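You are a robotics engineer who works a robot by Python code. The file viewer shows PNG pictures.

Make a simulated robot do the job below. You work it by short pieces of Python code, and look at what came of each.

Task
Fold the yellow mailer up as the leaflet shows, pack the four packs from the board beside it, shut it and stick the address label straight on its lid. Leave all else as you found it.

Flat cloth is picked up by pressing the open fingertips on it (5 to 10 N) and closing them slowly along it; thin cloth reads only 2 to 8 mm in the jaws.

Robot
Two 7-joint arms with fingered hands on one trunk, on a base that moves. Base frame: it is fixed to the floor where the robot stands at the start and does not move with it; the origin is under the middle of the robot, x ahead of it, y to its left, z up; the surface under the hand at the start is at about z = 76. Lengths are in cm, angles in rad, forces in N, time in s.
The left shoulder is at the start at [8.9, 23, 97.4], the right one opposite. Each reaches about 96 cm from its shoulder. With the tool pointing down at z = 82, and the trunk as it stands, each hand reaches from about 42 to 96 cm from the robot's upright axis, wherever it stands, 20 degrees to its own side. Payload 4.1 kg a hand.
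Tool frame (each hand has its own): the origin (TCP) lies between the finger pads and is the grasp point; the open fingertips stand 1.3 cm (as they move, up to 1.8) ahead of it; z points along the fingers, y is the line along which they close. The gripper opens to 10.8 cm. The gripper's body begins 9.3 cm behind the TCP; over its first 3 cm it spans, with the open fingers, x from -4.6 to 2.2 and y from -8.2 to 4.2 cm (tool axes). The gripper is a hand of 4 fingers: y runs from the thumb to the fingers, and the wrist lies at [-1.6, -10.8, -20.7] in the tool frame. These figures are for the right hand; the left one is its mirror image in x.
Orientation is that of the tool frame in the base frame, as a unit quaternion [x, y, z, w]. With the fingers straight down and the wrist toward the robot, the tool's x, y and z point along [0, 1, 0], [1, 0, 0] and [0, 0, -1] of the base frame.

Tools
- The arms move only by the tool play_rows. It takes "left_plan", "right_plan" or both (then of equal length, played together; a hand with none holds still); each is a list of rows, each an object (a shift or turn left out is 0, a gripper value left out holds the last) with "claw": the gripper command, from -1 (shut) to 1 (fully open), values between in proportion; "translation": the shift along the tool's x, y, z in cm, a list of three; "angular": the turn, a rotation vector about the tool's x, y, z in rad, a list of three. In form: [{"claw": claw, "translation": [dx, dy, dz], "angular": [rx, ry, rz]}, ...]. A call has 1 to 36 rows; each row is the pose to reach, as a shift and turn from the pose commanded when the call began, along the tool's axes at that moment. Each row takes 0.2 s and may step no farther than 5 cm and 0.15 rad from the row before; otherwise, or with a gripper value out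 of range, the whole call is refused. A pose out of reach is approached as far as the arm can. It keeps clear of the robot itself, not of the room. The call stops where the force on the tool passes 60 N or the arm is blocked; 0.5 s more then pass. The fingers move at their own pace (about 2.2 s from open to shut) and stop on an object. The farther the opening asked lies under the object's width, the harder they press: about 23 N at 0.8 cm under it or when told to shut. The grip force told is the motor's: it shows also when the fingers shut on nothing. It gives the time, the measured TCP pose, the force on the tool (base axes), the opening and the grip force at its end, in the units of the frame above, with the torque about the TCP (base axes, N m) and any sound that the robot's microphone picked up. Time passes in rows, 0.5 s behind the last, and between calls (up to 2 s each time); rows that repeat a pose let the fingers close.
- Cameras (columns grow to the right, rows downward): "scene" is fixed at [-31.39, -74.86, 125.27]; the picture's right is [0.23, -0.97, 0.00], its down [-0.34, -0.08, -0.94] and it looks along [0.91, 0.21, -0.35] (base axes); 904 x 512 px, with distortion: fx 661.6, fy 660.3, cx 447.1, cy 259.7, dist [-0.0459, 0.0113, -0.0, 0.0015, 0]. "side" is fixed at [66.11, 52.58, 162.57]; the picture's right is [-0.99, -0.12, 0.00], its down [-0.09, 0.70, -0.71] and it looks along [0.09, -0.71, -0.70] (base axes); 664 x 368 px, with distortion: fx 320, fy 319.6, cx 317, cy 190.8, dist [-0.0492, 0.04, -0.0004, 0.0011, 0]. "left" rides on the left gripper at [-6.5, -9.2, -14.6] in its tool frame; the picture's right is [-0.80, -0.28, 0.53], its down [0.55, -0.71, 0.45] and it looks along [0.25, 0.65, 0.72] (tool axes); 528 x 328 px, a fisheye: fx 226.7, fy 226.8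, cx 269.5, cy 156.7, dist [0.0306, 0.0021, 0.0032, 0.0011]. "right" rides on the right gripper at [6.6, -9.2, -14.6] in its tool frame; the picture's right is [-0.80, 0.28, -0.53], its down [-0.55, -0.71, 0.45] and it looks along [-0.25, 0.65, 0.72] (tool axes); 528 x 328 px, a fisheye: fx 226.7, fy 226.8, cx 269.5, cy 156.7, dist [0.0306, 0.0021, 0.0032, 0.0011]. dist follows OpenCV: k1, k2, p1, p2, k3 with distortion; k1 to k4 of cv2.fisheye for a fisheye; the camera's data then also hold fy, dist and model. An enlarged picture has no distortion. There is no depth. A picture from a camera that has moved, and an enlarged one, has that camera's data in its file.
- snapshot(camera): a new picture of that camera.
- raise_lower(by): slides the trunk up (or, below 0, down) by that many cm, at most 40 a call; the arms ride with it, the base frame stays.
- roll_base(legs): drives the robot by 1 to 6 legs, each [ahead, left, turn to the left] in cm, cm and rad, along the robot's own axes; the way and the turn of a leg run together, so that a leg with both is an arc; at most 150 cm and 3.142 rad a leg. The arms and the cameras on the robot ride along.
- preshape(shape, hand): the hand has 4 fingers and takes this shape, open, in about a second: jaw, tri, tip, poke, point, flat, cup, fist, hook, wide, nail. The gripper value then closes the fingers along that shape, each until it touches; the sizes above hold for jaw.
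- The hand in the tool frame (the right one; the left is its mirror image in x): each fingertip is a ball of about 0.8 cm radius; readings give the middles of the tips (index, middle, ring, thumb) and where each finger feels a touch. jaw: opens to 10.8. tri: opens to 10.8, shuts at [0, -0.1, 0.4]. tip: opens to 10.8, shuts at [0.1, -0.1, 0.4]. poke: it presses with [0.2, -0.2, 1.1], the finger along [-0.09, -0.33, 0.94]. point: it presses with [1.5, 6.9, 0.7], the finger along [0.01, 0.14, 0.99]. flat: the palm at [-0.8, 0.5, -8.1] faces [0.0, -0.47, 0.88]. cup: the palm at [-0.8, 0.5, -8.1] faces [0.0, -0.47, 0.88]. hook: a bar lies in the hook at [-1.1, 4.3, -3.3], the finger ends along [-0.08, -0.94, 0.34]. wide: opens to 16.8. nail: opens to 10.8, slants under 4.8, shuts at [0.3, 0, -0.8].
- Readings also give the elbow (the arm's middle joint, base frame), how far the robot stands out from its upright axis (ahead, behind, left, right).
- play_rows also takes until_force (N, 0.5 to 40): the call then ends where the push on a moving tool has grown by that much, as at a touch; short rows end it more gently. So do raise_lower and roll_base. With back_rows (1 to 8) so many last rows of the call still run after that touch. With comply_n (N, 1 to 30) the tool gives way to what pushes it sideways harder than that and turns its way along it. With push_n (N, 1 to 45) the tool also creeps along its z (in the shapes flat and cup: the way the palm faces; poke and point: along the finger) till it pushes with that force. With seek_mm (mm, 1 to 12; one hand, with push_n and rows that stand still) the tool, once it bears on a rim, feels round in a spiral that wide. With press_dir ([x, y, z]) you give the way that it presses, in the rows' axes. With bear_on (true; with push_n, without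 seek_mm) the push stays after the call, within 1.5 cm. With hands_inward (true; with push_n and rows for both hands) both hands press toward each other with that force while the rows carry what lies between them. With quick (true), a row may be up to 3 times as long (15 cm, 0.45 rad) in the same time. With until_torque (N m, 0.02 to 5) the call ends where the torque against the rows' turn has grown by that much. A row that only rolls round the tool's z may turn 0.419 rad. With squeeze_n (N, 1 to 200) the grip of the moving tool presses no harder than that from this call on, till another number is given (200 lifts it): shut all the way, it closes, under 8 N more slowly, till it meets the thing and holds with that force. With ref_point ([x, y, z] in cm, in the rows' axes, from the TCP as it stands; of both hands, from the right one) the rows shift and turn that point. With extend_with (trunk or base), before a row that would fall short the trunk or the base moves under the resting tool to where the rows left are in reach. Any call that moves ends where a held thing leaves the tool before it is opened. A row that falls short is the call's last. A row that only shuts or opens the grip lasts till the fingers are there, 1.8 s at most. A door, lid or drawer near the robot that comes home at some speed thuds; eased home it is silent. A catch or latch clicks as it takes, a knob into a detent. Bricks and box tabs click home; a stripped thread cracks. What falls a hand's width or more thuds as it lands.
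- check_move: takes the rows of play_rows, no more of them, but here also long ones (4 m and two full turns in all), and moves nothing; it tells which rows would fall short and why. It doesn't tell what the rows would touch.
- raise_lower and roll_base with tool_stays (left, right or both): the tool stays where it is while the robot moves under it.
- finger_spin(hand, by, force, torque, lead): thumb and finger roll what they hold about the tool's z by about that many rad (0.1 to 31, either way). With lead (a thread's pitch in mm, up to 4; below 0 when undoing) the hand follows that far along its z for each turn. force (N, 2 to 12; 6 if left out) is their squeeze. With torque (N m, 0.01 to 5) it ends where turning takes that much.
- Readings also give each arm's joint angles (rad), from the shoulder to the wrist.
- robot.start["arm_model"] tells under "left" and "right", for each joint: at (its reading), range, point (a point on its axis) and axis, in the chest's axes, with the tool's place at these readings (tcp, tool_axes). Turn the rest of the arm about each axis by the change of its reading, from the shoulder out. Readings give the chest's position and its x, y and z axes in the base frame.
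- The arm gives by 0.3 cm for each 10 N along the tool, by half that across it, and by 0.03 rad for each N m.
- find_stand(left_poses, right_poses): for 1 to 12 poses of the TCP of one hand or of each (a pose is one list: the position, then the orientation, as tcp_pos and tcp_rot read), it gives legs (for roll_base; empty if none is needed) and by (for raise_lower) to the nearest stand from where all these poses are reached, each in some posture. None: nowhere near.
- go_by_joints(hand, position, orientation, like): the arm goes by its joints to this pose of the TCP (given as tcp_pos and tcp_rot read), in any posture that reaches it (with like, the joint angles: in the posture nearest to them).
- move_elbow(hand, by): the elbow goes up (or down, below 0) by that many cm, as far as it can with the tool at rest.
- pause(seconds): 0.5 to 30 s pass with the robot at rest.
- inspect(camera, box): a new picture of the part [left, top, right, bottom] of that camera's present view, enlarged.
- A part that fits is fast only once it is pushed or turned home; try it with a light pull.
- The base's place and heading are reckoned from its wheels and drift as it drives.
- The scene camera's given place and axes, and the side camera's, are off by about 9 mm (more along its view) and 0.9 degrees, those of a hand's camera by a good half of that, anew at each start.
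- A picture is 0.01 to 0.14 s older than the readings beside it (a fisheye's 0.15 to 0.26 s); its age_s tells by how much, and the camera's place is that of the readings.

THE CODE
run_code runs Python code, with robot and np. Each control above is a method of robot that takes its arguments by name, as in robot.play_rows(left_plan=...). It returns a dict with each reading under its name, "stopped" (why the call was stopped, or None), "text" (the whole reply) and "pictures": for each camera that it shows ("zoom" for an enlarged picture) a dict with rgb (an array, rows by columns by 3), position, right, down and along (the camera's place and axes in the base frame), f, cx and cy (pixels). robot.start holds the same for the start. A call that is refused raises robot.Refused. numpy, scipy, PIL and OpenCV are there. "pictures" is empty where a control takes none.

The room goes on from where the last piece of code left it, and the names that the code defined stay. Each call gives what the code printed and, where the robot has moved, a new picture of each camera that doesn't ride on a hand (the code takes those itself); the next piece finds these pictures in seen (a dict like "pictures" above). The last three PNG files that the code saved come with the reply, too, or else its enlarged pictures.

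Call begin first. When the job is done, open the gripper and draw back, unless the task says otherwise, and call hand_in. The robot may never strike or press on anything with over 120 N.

Request:
begin()

```text
The code runs in /workdir/runs/start0.
clock: 0.0
left_tcp_pos: [62.96, -12.17, 105.36]
left_tcp_rot: [0.706, 0.708, 0.0, -0.001]
left_force: [-0.4, -0.2, -0.2]
left_wrist_torque: [0.02, -0.02, -0.01]
left_width: 10.76
left_grip_force: 0.0
left_shape: jaw
left_fingertips: [[-0.89, 6.11, 0.43], [0.97, 6.25, 0.33], [2.79, 6.18, 0.02], [0.7, -6.08, 0.2]]
left_joint angles: [2.077, 0.452, -1.173, 1.063, -1.744, 1.628, -2.094]
left_elbow: [41.77, 19.9, 116.99]
right_tcp_pos: [40.48, -54.34, 97.4]
right_tcp_rot: [0.707, 0.707, 0.0, -0.001]
right_force: [-0.3, -0.1, 0.3]
right_wrist_torque: [-0.02, -0.01, 0.02]
right_width: 10.77
right_grip_force: 0.0
right_shape: jaw
right_fingertips: [[0.9, 6.11, 0.35], [-0.95, 6.27, 0.4], [-2.82, 6.18, -0.04], [-0.66, -6.07, 0.23]]
right_joint angles: [0.595, 2.566, -0.949, 1.892, -0.45, 0.721, 2.595]
right_elbow: [-2.63, -47.76, 122.52]
trunk travel left (down, up): [-45.0, 49.0]
robot x, y, heading: [-0.13, -0.13, 0.004]
stands out: [71.2, 28.9, 29.9, 67.2]
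chest position: [0.31, -0.16, 94.31]
chest axes: [[1.0, 0.0, -0.0029], [0.0, 1.0, 0.0022], [0.0029, -0.0022, 1.0]]
at 0 s; pictures: scene, side
```

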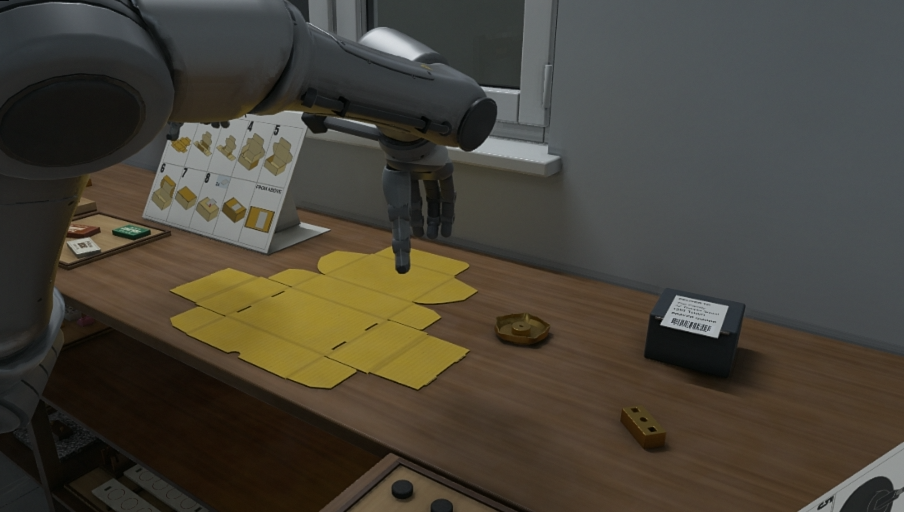

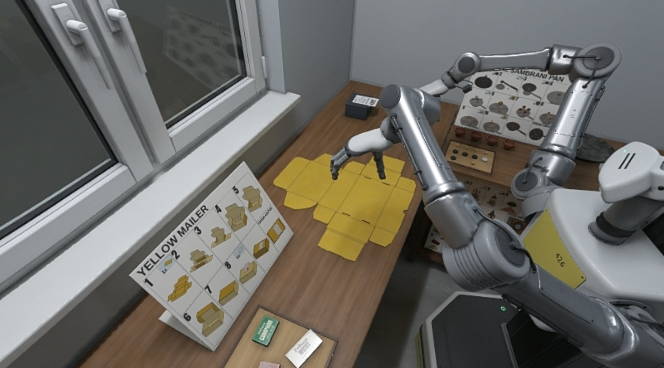

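```python
import os, time, json
from PIL import Image
print(os.getcwd())
print(robot.start.keys())
print(robot.start['arm_model'])
r=robot.inspect(camera='side', box=[120,150,300,360])
print(r['text'])
z=r['pictures']['zoom']; print({k:v for k,v in z.items() if k!='rgb'}, z['rgb'].shape)
Image.fromarray(z['rgb']).save('a.png')
r=robot.inspect(camera='scene', box=[130,100,330,260])
Image.fromarray(r['pictures']['zoom']['rgb']).save('b.png')
r=robot.snapshot(camera='left')
print(r['text'])
Image.fromarray(r['pictures']['left']['rgb']).save('c.png')
```

```text
/workdir/runs/start0
dict_keys(['stopped', 'text', 'clock', 'left_tcp_pos', 'left_tcp_rot', 'left_force', 'left_wrist_torque', 'left_width', 'left_grip_force', 'left_shape', 'left_fingertips', 'left_joint angles', 'left_elbow', 'right_tcp_pos', 'right_tcp_rot', 'right_force', 'right_wrist_torque', 'right_width', 'right_grip_force', 'right_shape', 'right_fingertips', 'right_joint angles', 'right_elbow', 'trunk travel left (down, up)', 'robot x, y, heading', 'stands out', 'chest position', 'chest axes', 'pictures', 'arm_model'])
{'left': {'at': [2.07624, 0.45204, -1.17304, 1.06221, -1.74376, 1.62857, -2.0944], 'range': [[-1.15192, 2.96706], [-0.40143, 2.56563], [-2.56563, 2.56563], [0.03491, 2.51327], [-2.86234, 2.86234], [-2.00713, 2.00713], [-3.00197, 3.00197]], 'point': [[6.73, 16.78, 0.01], [8.62, 23.19, 3.09], [18.54, 23.24, 8.88], [41.47, 20.23, 22.78], [47.78, 12.65, 27.7], [51.45, -10.0, 32.18], [54.78, -10.01, 27.81]], 'axis': [[0.0009, -0.956, -0.2934], [-0.4866, -0.2567, 0.8351], [-0.8634, -0.0044, -0.5045], [0.5002, -0.1378, -0.8549], [-0.363, 0.863, -0.3515], [0.6883, 0.5026, 0.5231], [-0.606, 0.0022, 0.7954]], 'slides': [False, False, False, False, False, False, False], 'tcp': [62.38, -11.68, 11.55], 'tool_axes':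 [[-0.001, 1.0, -0.0035], [1.0, 0.001, 0.0053], [0.0053, -0.0035, -1.0]]}, 'right': {'at': [0.59603, 2.56616, -0.94911, 1.89246, -0.45082, 0.72169, 2.59618], 'range': [[-1.15192, 2.96706], [-0.40143, 2.56563], [-2.56563, 2.56563], [0.03491, 2.51327], [-2.86234, 2.86234], [-2.00713, 2.00713], [-3.00197, 3.00197]], 'point': [[6.73, -16.36, 0.09], [7.94, -23.6, 0.46], [3.79, -30.21, 8.89], [-3.28, -47.37, 28.48], [6.02, -53.27, 27.96], [29.0, -55.4, 24.29], [32.33, -55.42, 19.91]], 'axis': [[-0.0009, -0.9547, 0.2976], [-0.826, -0.1671, -0.5383], [-0.3618, -0.5752, 0.7337], [0.4197, 0.6022, 0.6791], [0.9041, -0.3433, -0.2543], [0.4127, 0.856, 0.3113], [0.6055, -0.0025, -0.7958]], 'slides': [False, False, False, False, False, False, False], 'tcp': [39.92, -53.85, 3.63], 'tool_axes': [[-0.0003, 1.0, -0.0033], [1.0, 0.0003, 0.0047], [0.0047, -0.0033, -1.0]]}}
1.73 times; it has an f, cx and cy of its own
{'position': array([ 66.11,  52.58, 162.57]), 'right': array([-0.9923, -0.1238,  0.    ]), 'down': array([-0.0869,  0.6967, -0.7121]), 'along': array([ 0.0882, -0.7066, -0.7021]), 'f': 554.3, 'cx': 520.4, 'cy': 71.6, 'age_s': 0.041} (370, 664, 3)
taken
at 0 s; pictures: a.png, b.png, c.png
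```

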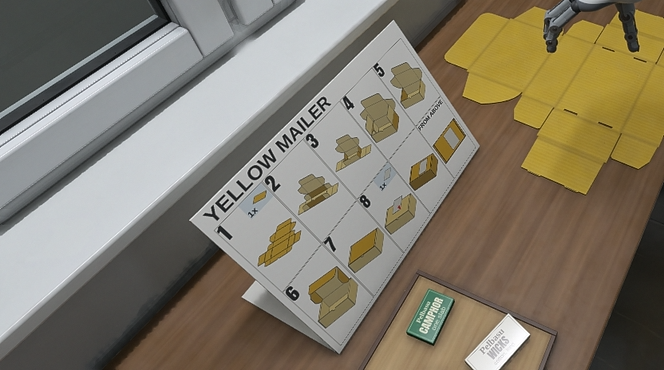

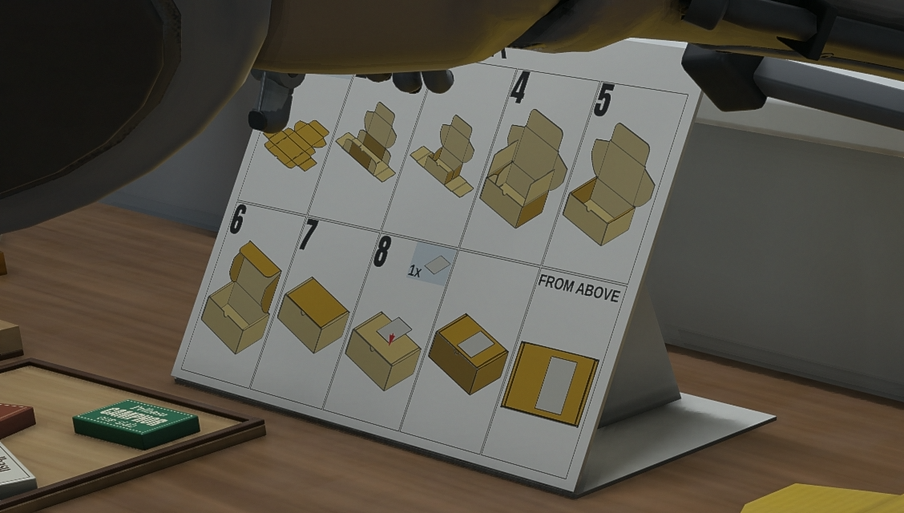

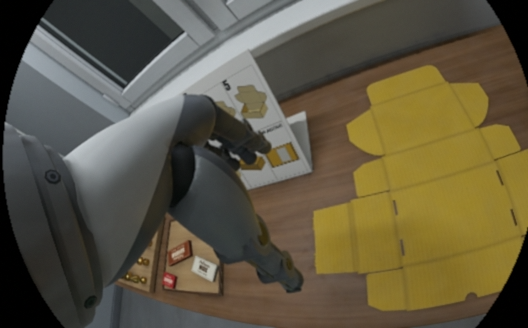

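```python
def zoom(cam, box, name=None, scale=1):
    r=robot.inspect(camera=cam, box=list(box))
    z=r['pictures']['zoom']
    im=Image.fromarray(z['rgb'])
    if scale!=1: im=im.resize((int(im.width*scale),int(im.height*scale)),Image.LANCZOS)
    if name: im.save(name)
    return z
zoom('scene',[165,120,245,170],'a.png',1.5)
zoom('scene',[225,120,305,185],'b.png',1.5)
zoom('scene',[145,165,285,245],'c.png',1.5)
```

```text
at 0 s; pictures: a.png, b.png, c.png
```

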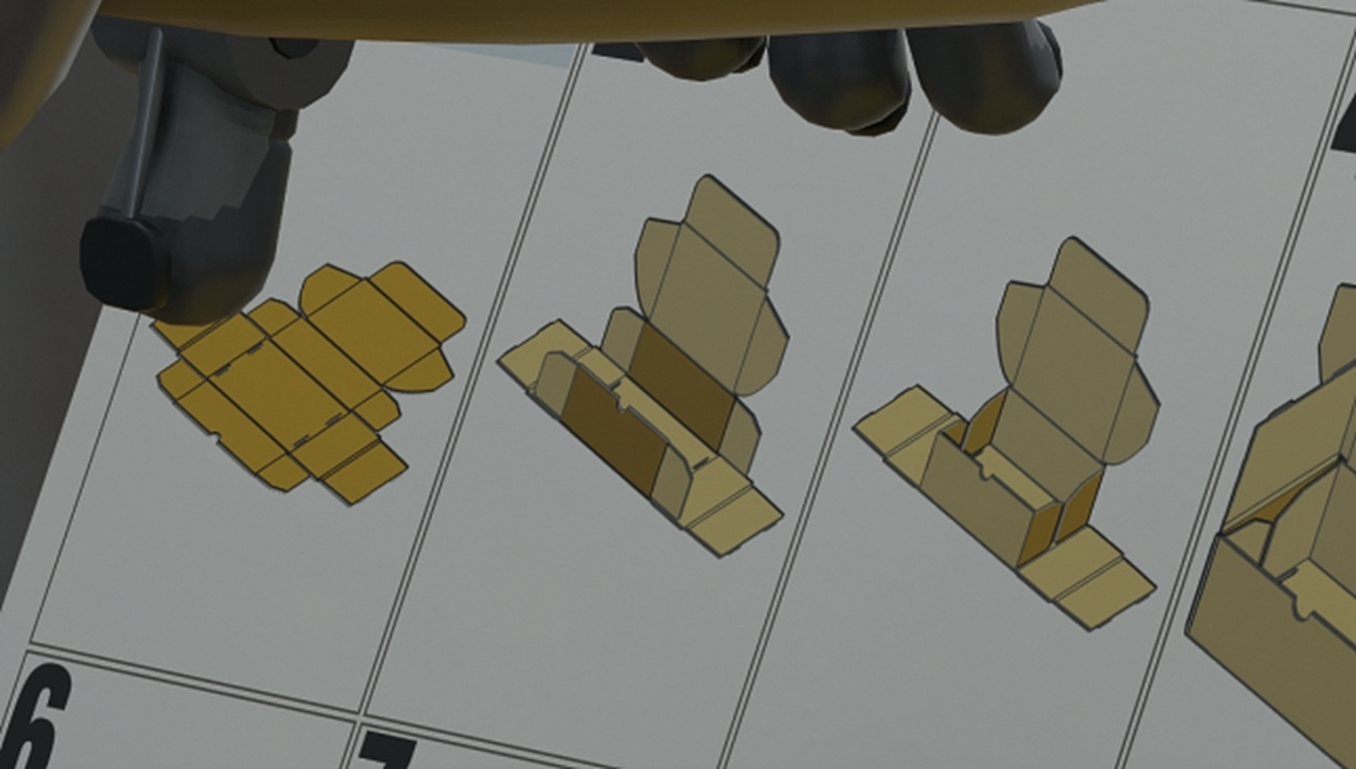

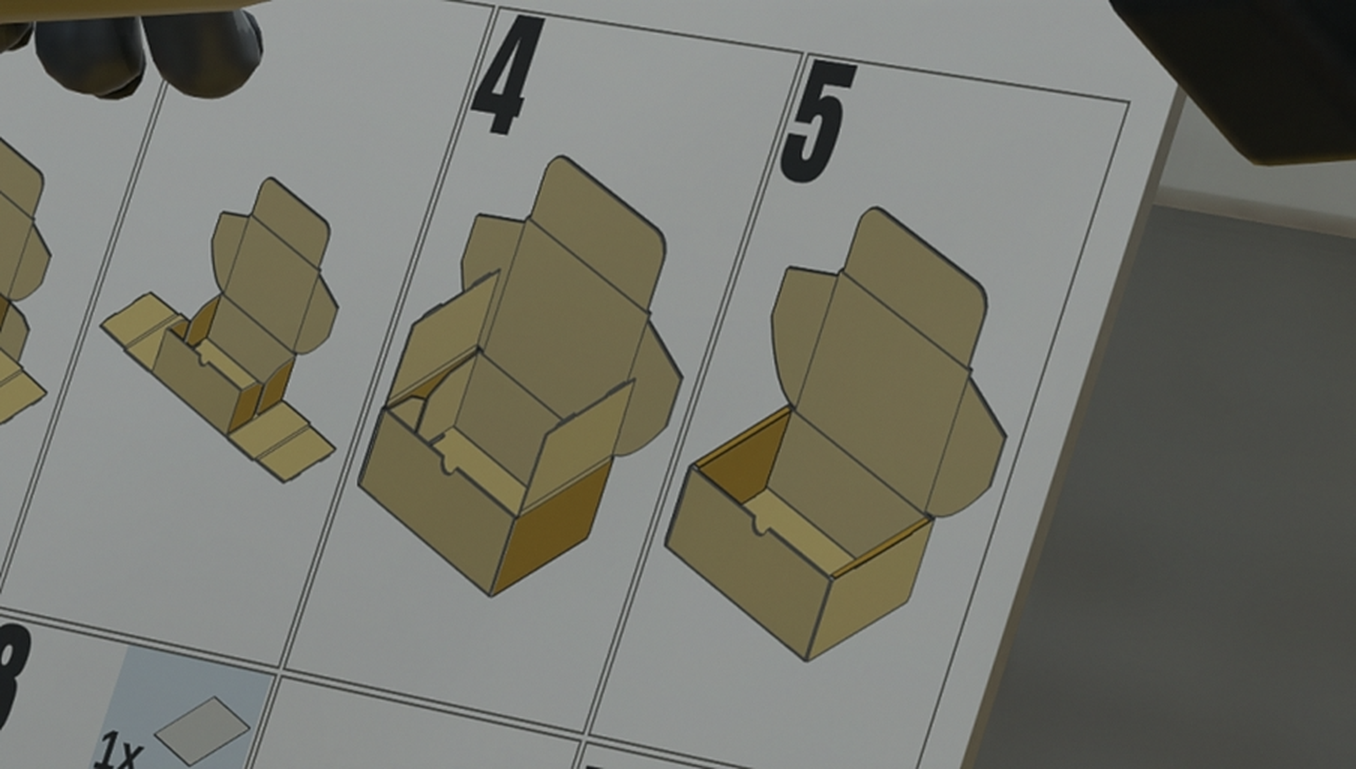

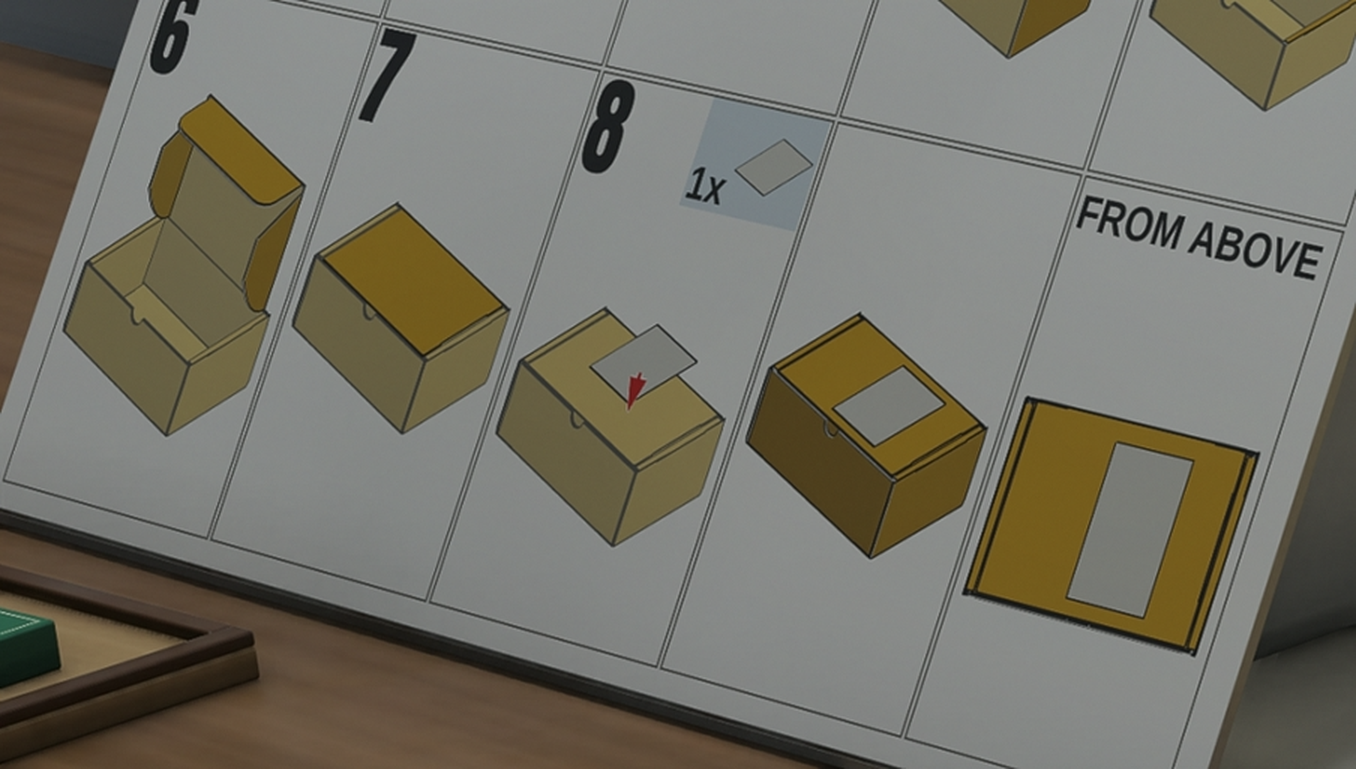

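```python
lib = r'''
import numpy as np, cv2, time
from PIL import Image, ImageDraw
from scipy.spatial.transform import Rotation as Rot
np.set_printoptions(precision=2, suppress=True, linewidth=160)
def camR(p): 
    return np.array([p['right'],p['down'],p['along']],float).T
def Kmat(p):
    return np.array([[p['f'],0,p['cx']],[0,p.get('fy',p['f']),p['cy']],[0,0,1.]])
def ray(p,uv):
    uv=np.array(uv,float).reshape(-1,1,2)
    K=Kmat(p)
    if 'dist' in p and p['dist'] is not None:
        if 'fish' in str(p.get('model','')):
            n=cv2.fisheye.undistortPoints(uv,K,np.array(p['dist'],float))
        else:
            n=cv2.undistortPoints(uv,K,np.array(p['dist'],float))
    else:
        n=cv2.undistortPoints(uv,K,None)
    n=n.reshape(-1,2)
    d=np.c_[n,np.ones(len(n))]@camR(p).T
    return d/np.linalg.norm(d,axis=1)[:,None]
def onz(p,uv,z):
    d=ray(p,uv); o=np.array(p['position'],float)
    t=(z-o[2])/d[:,2]
    return o+d*t[:,None]
def onplane(p,uv,p0,n):
    d=ray(p,uv); o=np.array(p['position'],float)
    t=((np.array(p0)-o)@n)/(d@n)
    return o+d*t[:,None]
def proj(p,P):
    P=np.array(P,float).reshape(-1,3)
    c=(P-np.array(p['position'],float))@camR(p)
    K=Kmat(p)
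    if 'dist' in p and p['dist'] is not None:
        if 'fish' in str(p.get('model','')):
            r=np.hypot(c[:,0],c[:,1]); th=np.arctan2(r,c[:,2]); k=p['dist']
            td=th*(1+k[0]*th**2+k[1]*th**4+k[2]*th**6+k[3]*th**8)
            s=td/np.maximum(r,1e-9)
            return np.c_[K[0,0]*c[:,0]*s+K[0,2],K[1,1]*c[:,1]*s+K[1,2]]
        else:
            uv,_=cv2.projectPoints(c.reshape(-1,1,3),np.zeros(3),np.zeros(3),K,np.array(p['dist'],float))
            return uv.reshape(-1,2)
    return np.c_[K[0,0]*c[:,0]/c[:,2]+K[0,2],K[1,1]*c[:,1]/c[:,2]+K[1,2]]
def tri(obs):
    A=np.zeros((3,3));b=np.zeros(3);L=[]
    for p,uv in obs:
        d=ray(p,uv)[0];o=np.array(p['position'],float)
        M=np.eye(3)-np.outer(d,d);A+=M;b+=M@o;L.append((M,o))
    X=np.linalg.solve(A,b)
    return X,[float(np.linalg.norm(M@(X-o))) for M,o in L]
def ortho(p,xr,yr,z,s=20):
    # top view: up=+x, left=+y
    xs=np.arange(xr[1],xr[0],-1/s); ys=np.arange(yr[1],yr[0],-1/s)
    Y,X=np.meshgrid(ys,xs)
    uv=proj(p,np.c_[X.ravel(),Y.ravel(),np.full(X.size,z)]).astype(np.float32)
    return cv2.remap(p['rgb'],uv[:,0].reshape(X.shape),uv[:,1].reshape(X.shape),cv2.INTER_CUBIC)
def gridded(img,xr,yr,s=20,step=5):
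    im=Image.fromarray(img);d=ImageDraw.Draw(im)
    for x in range(int(np.ceil(xr[0]/step))*step,int(xr[1])+1,step):
        v=(xr[1]-x)*s; d.line([(0,v),(12,v)],fill=(0,255,255)); d.text((14,v-5),str(x),fill=(0,255,255))
        for y in range(int(np.ceil(yr[0]/step))*step,int(yr[1])+1,step):
            u=(yr[1]-y)*s; d.line([(u-3,v),(u+3,v)],fill=(0,255,255));d.line([(u,v-3),(u,v+3)],fill=(0,255,255))
    for y in range(int(np.ceil(yr[0]/step))*step,int(yr[1])+1,step):
        u=(yr[1]-y)*s; d.text((u-5,2),str(y),fill=(0,255,255))
    return im
'''
open('lib.py','w').write(lib); exec(lib)
zs=zoom('scene',[160,230,490,400],'a.png',1.5)
zd=zoom('side',[260,140,430,270],'b.png',2)
pl=robot.snapshot(camera='left')['pictures']['left']
print({k:v for k,v in pl.items() if k!='rgb'})
pr=robot.snapshot(camera='right')['pictures']['right']
Image.fromarray(pr['rgb']).resize((1056,656),Image.LANCZOS).save('c.png')
```

```text
{'position': array([ 53.7 , -18.59, 120.16]), 'right': array([-0.28, -0.8 , -0.53]), 'down': array([-0.71,  0.55, -0.45]), 'along': array([ 0.65,  0.25, -0.72]), 'f': 226.7, 'cx': 269.5, 'cy': 156.7, 'fy': 226.8, 'dist': array([0.03, 0.  , 0.  , 0.  ]), 'model': 'fisheye', 'age_s': 0.187}
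at 0 s; pictures: a.png, b.png, c.png
```

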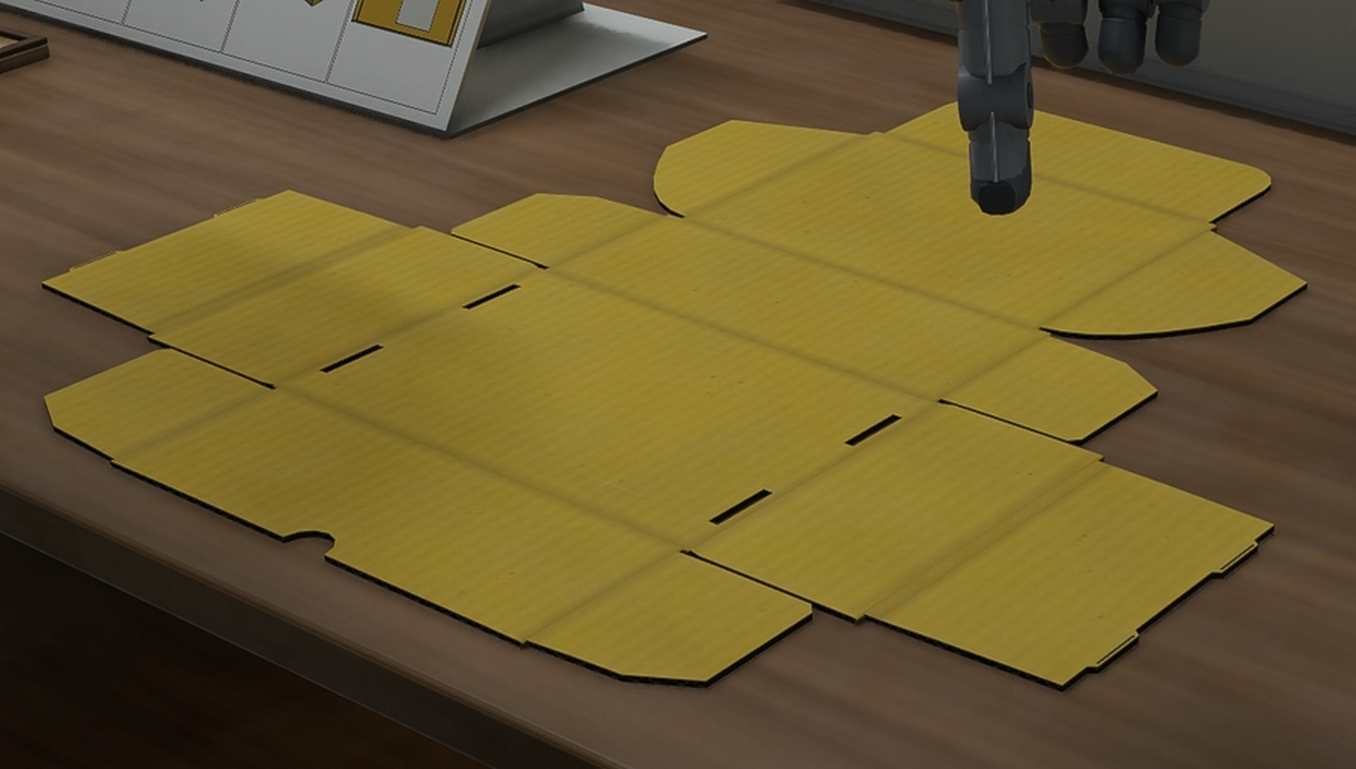

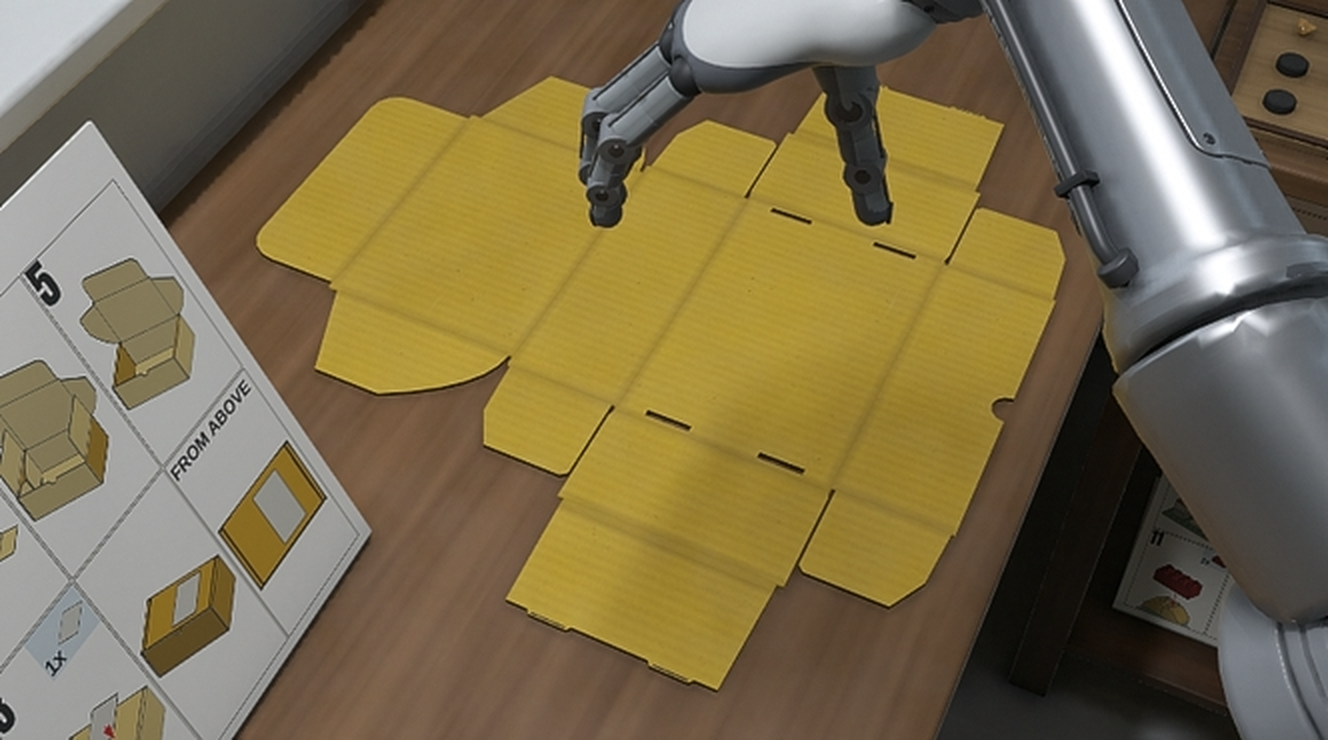

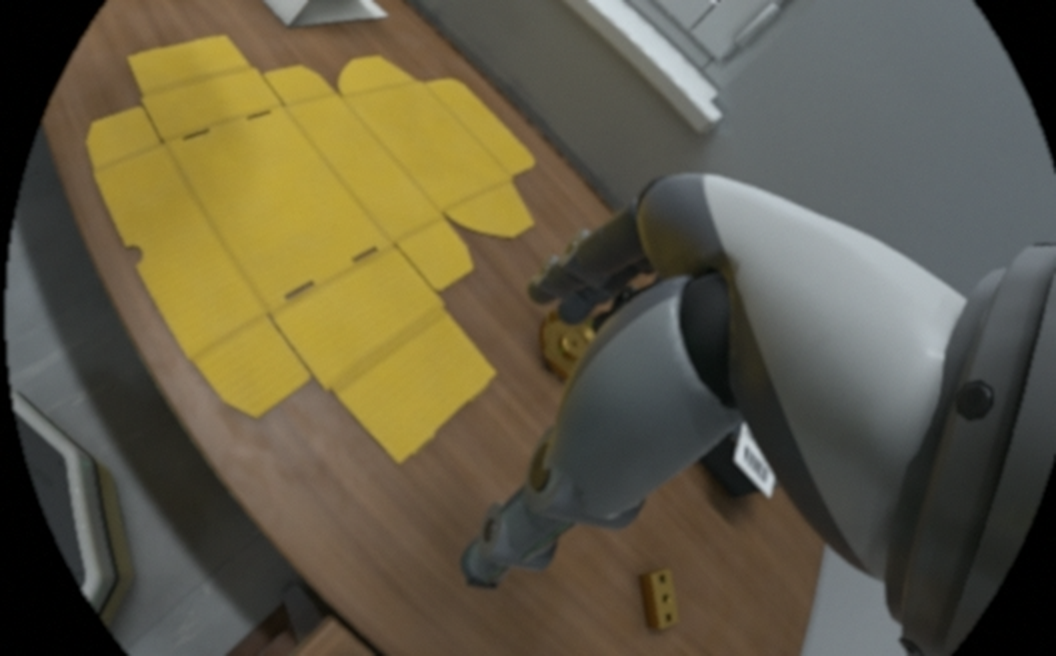

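```python
xr=(25,90);yr=(-65,5)
zl=zoom('left',[290,40,528,328]); zr=zoom('right',[30,0,290,250])
print({k:v for k,v in zl.items() if k!='rgb'},zl['rgb'].shape)
s=14
a=[np.array(gridded(ortho(p,xr,yr,76.2,s),xr,yr,s)) for p in (zs,zd,pl,pr)]
Image.fromarray(np.hstack(a[:2])).save('a.png')
Image.fromarray(np.hstack(a[2:])).save('b.png')
Image.fromarray(zr['rgb']).save('c.png')
```

```text
{'position': array([ 53.7 , -18.59, 120.16]), 'right': array([-0.28, -0.8 , -0.53]), 'down': array([-0.71,  0.55, -0.45]), 'along': array([ 0.65,  0.25, -0.72]), 'f': 123.1, 'cx': 263.8, 'cy': 263.8, 'age_s': 0.187} (528, 528, 3)
at 0 s; pictures: a.png, b.png, c.png
```

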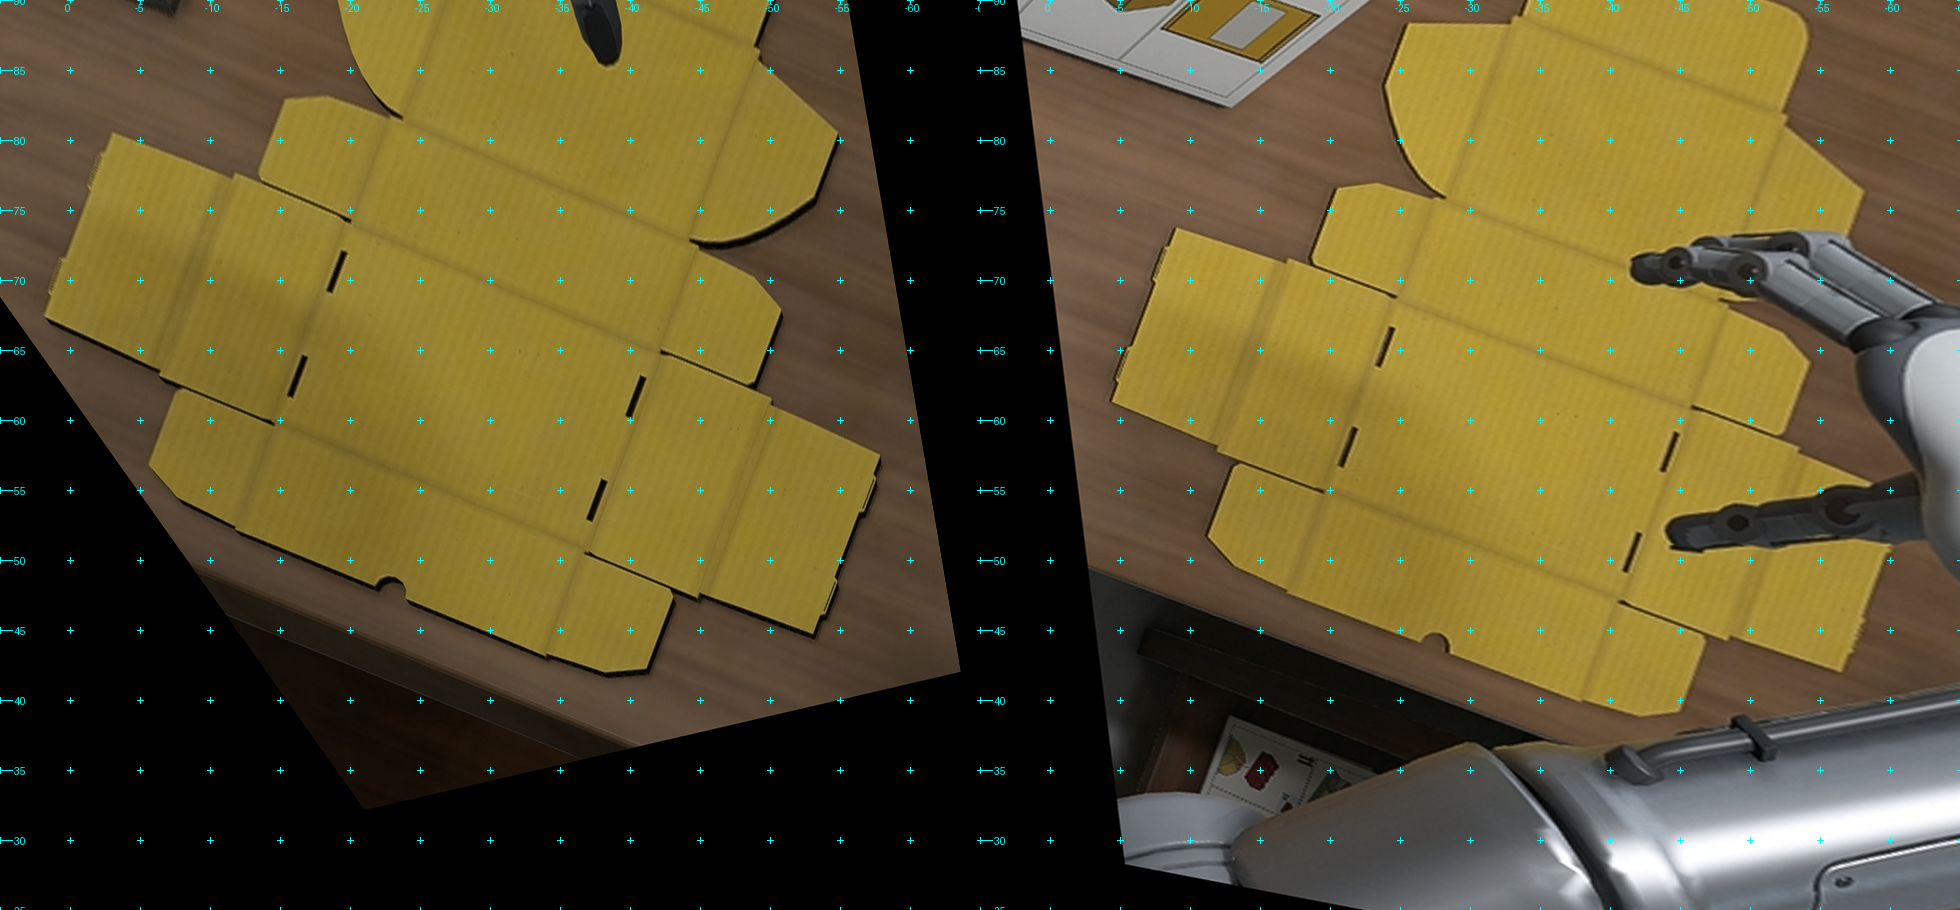

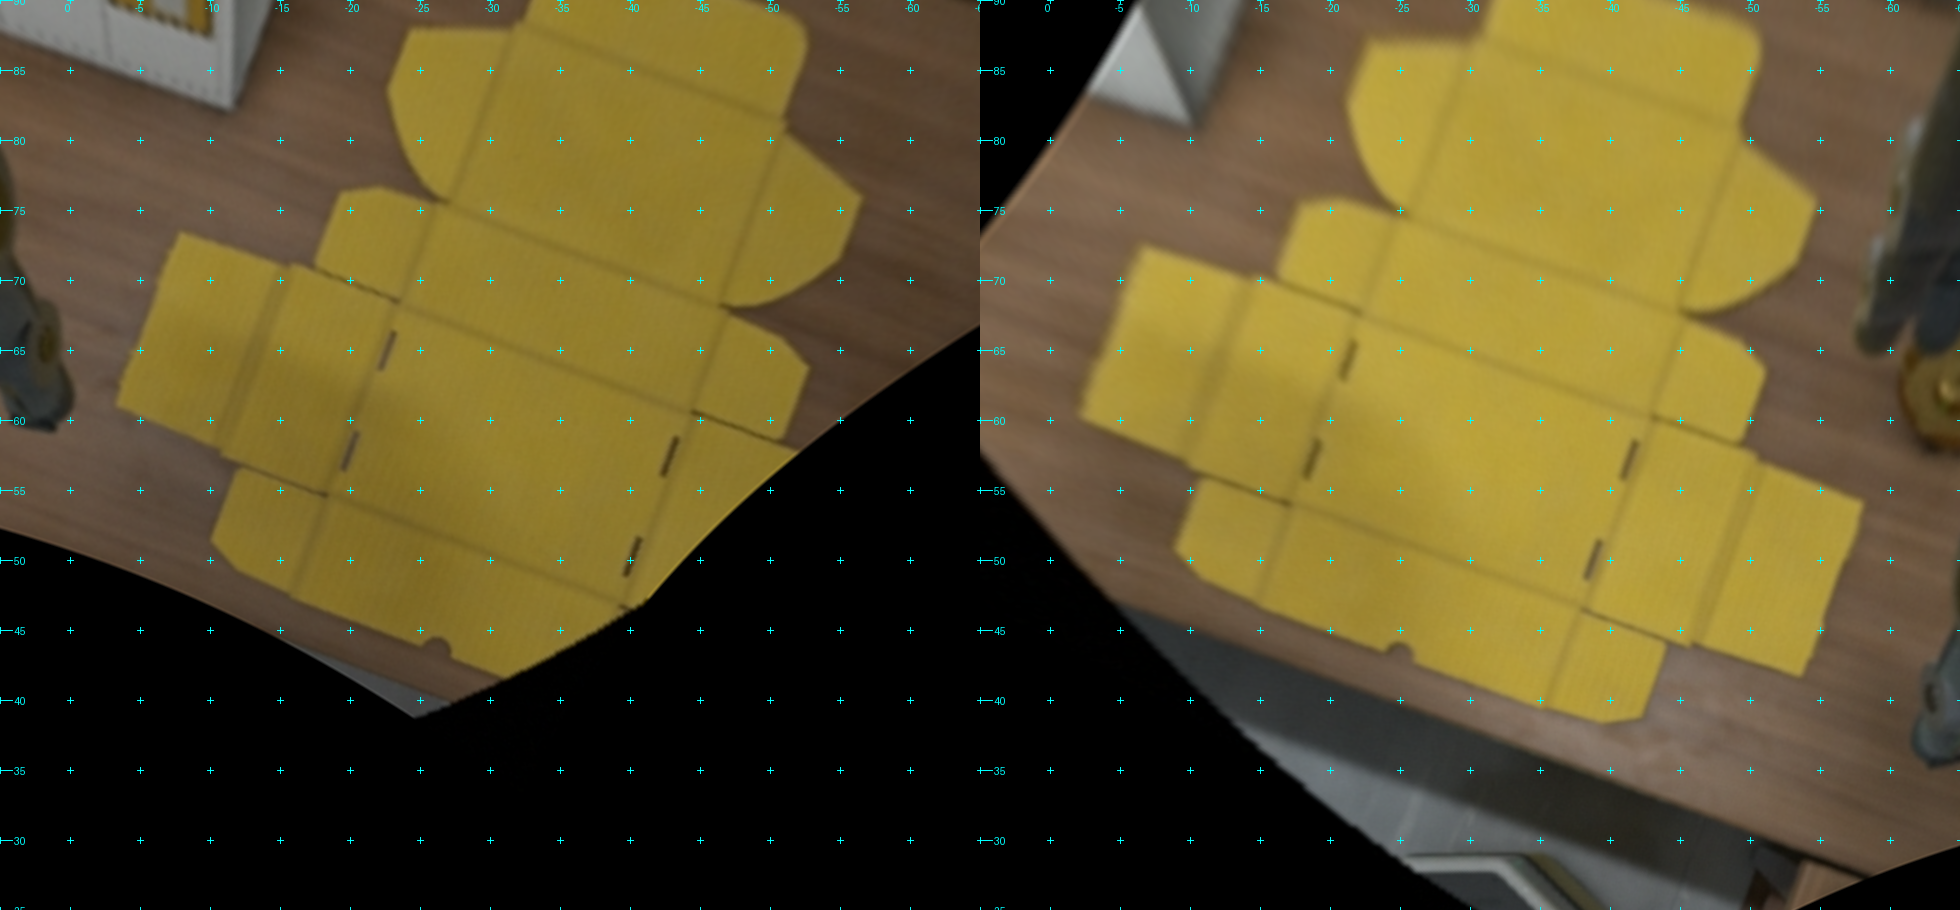

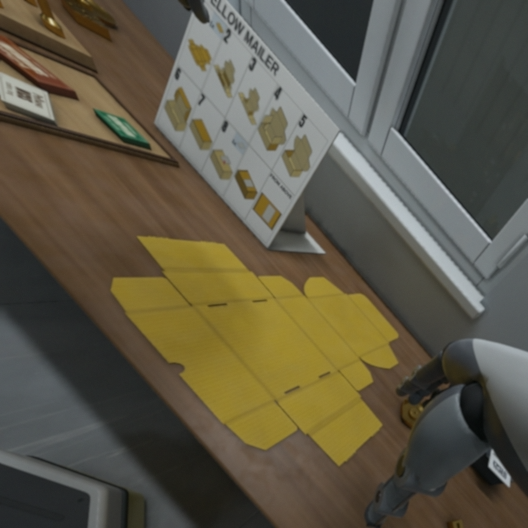

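```python
zoom('scene',[390,335,480,395],'a.png',1.5)
zoom('scene',[280,345,370,395],'b.png',1.5)
zoom('scene',[400,245,490,315],'c.png',1.5)
```

```text
at 0 s; pictures: a.png, b.png, c.png
```

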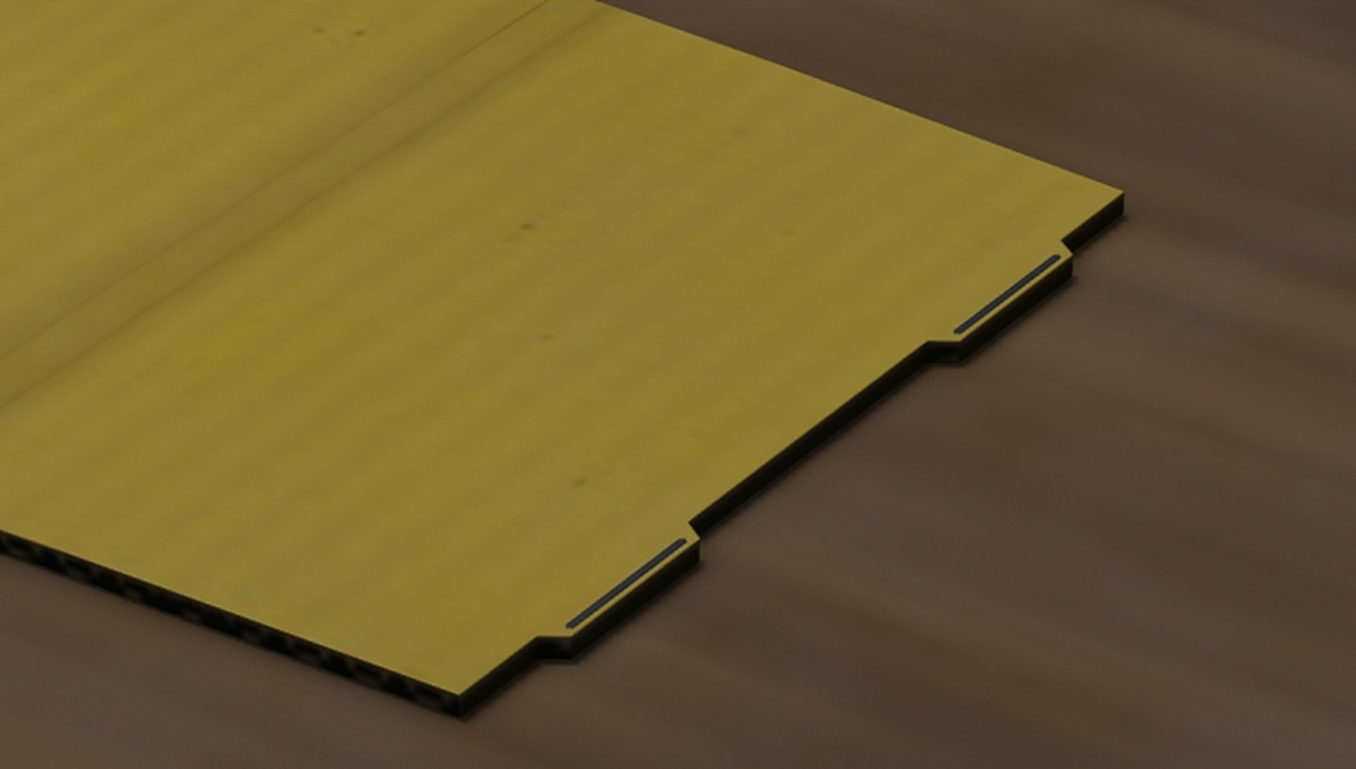

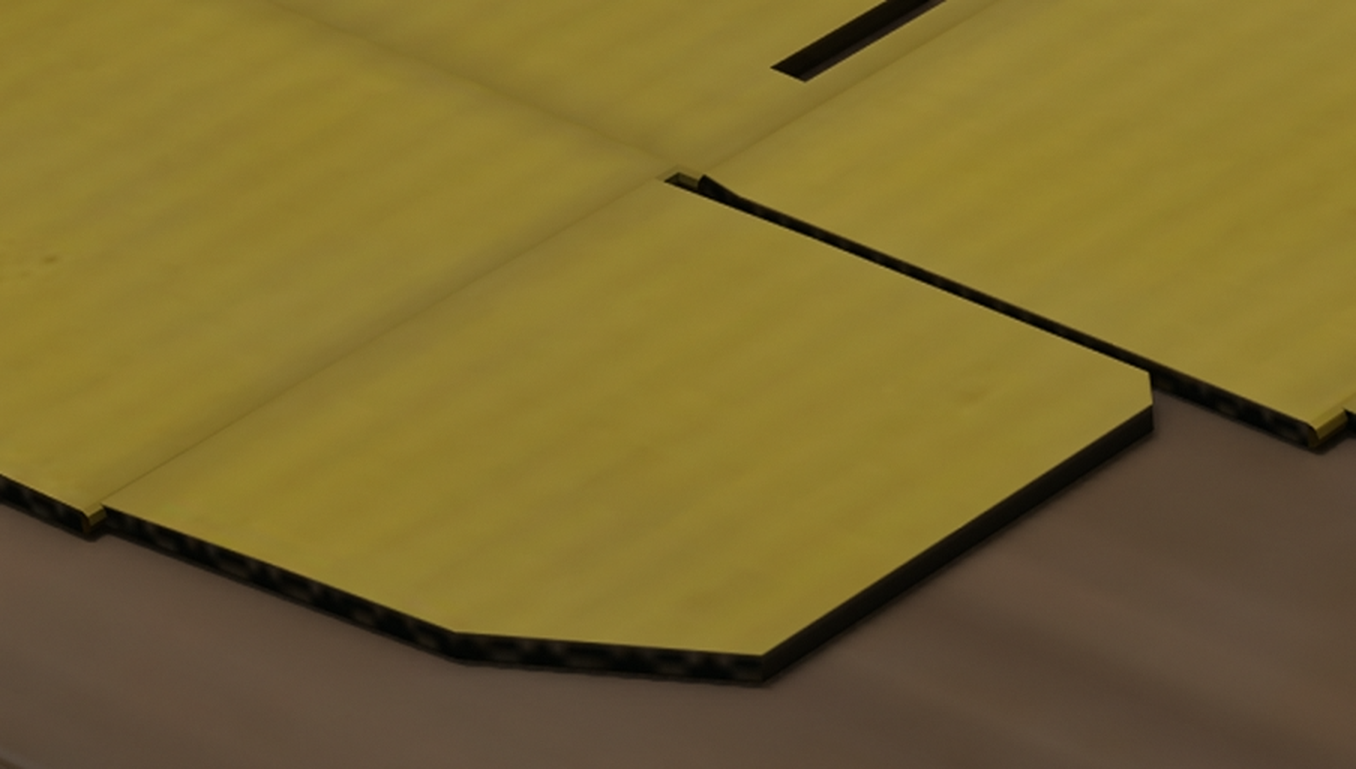

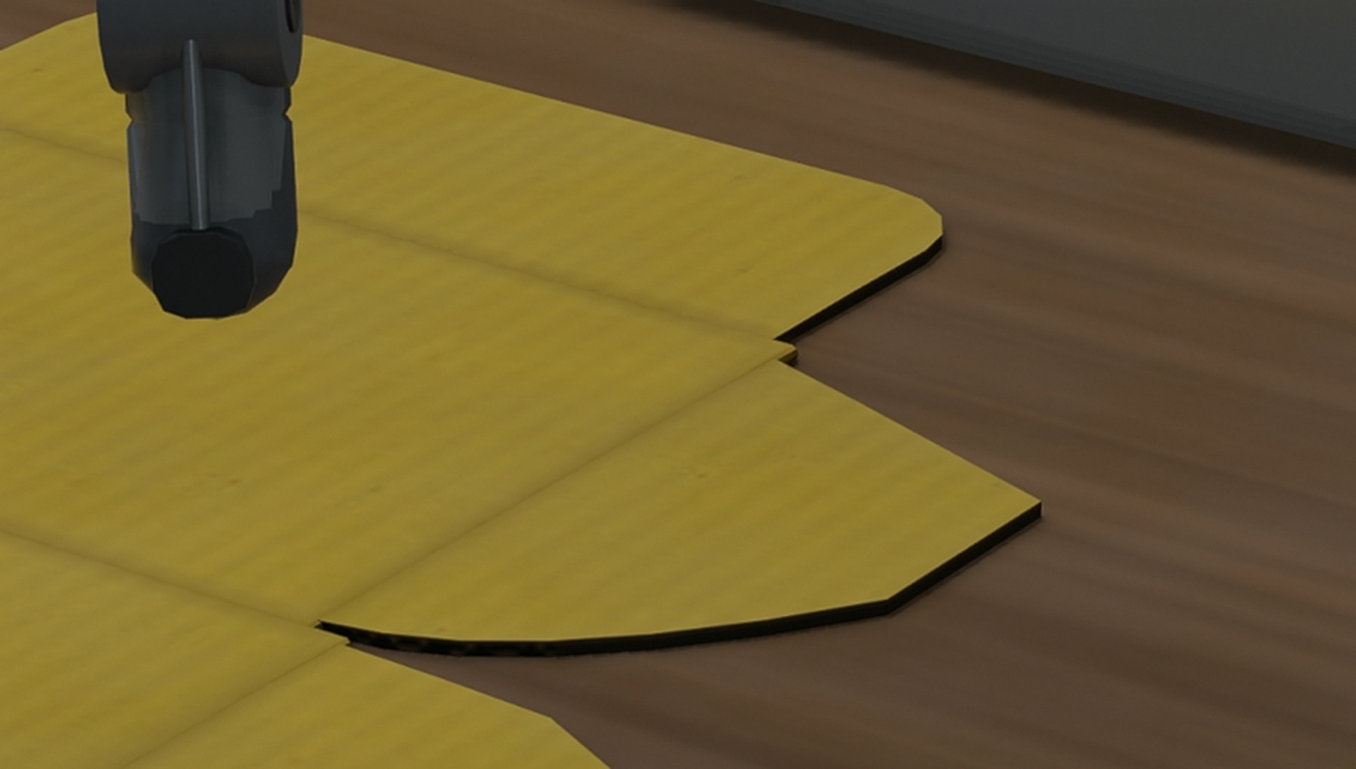

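```python
zoom('scene',[630,280,760,385],'a.png',1.5)
zoom('side',[200,290,360,368],'b.png',2)
zoom('scene',[340,130,500,280],'c.png',1.5)
```

```text
at 0 s; pictures: a.png, b.png, c.png
```

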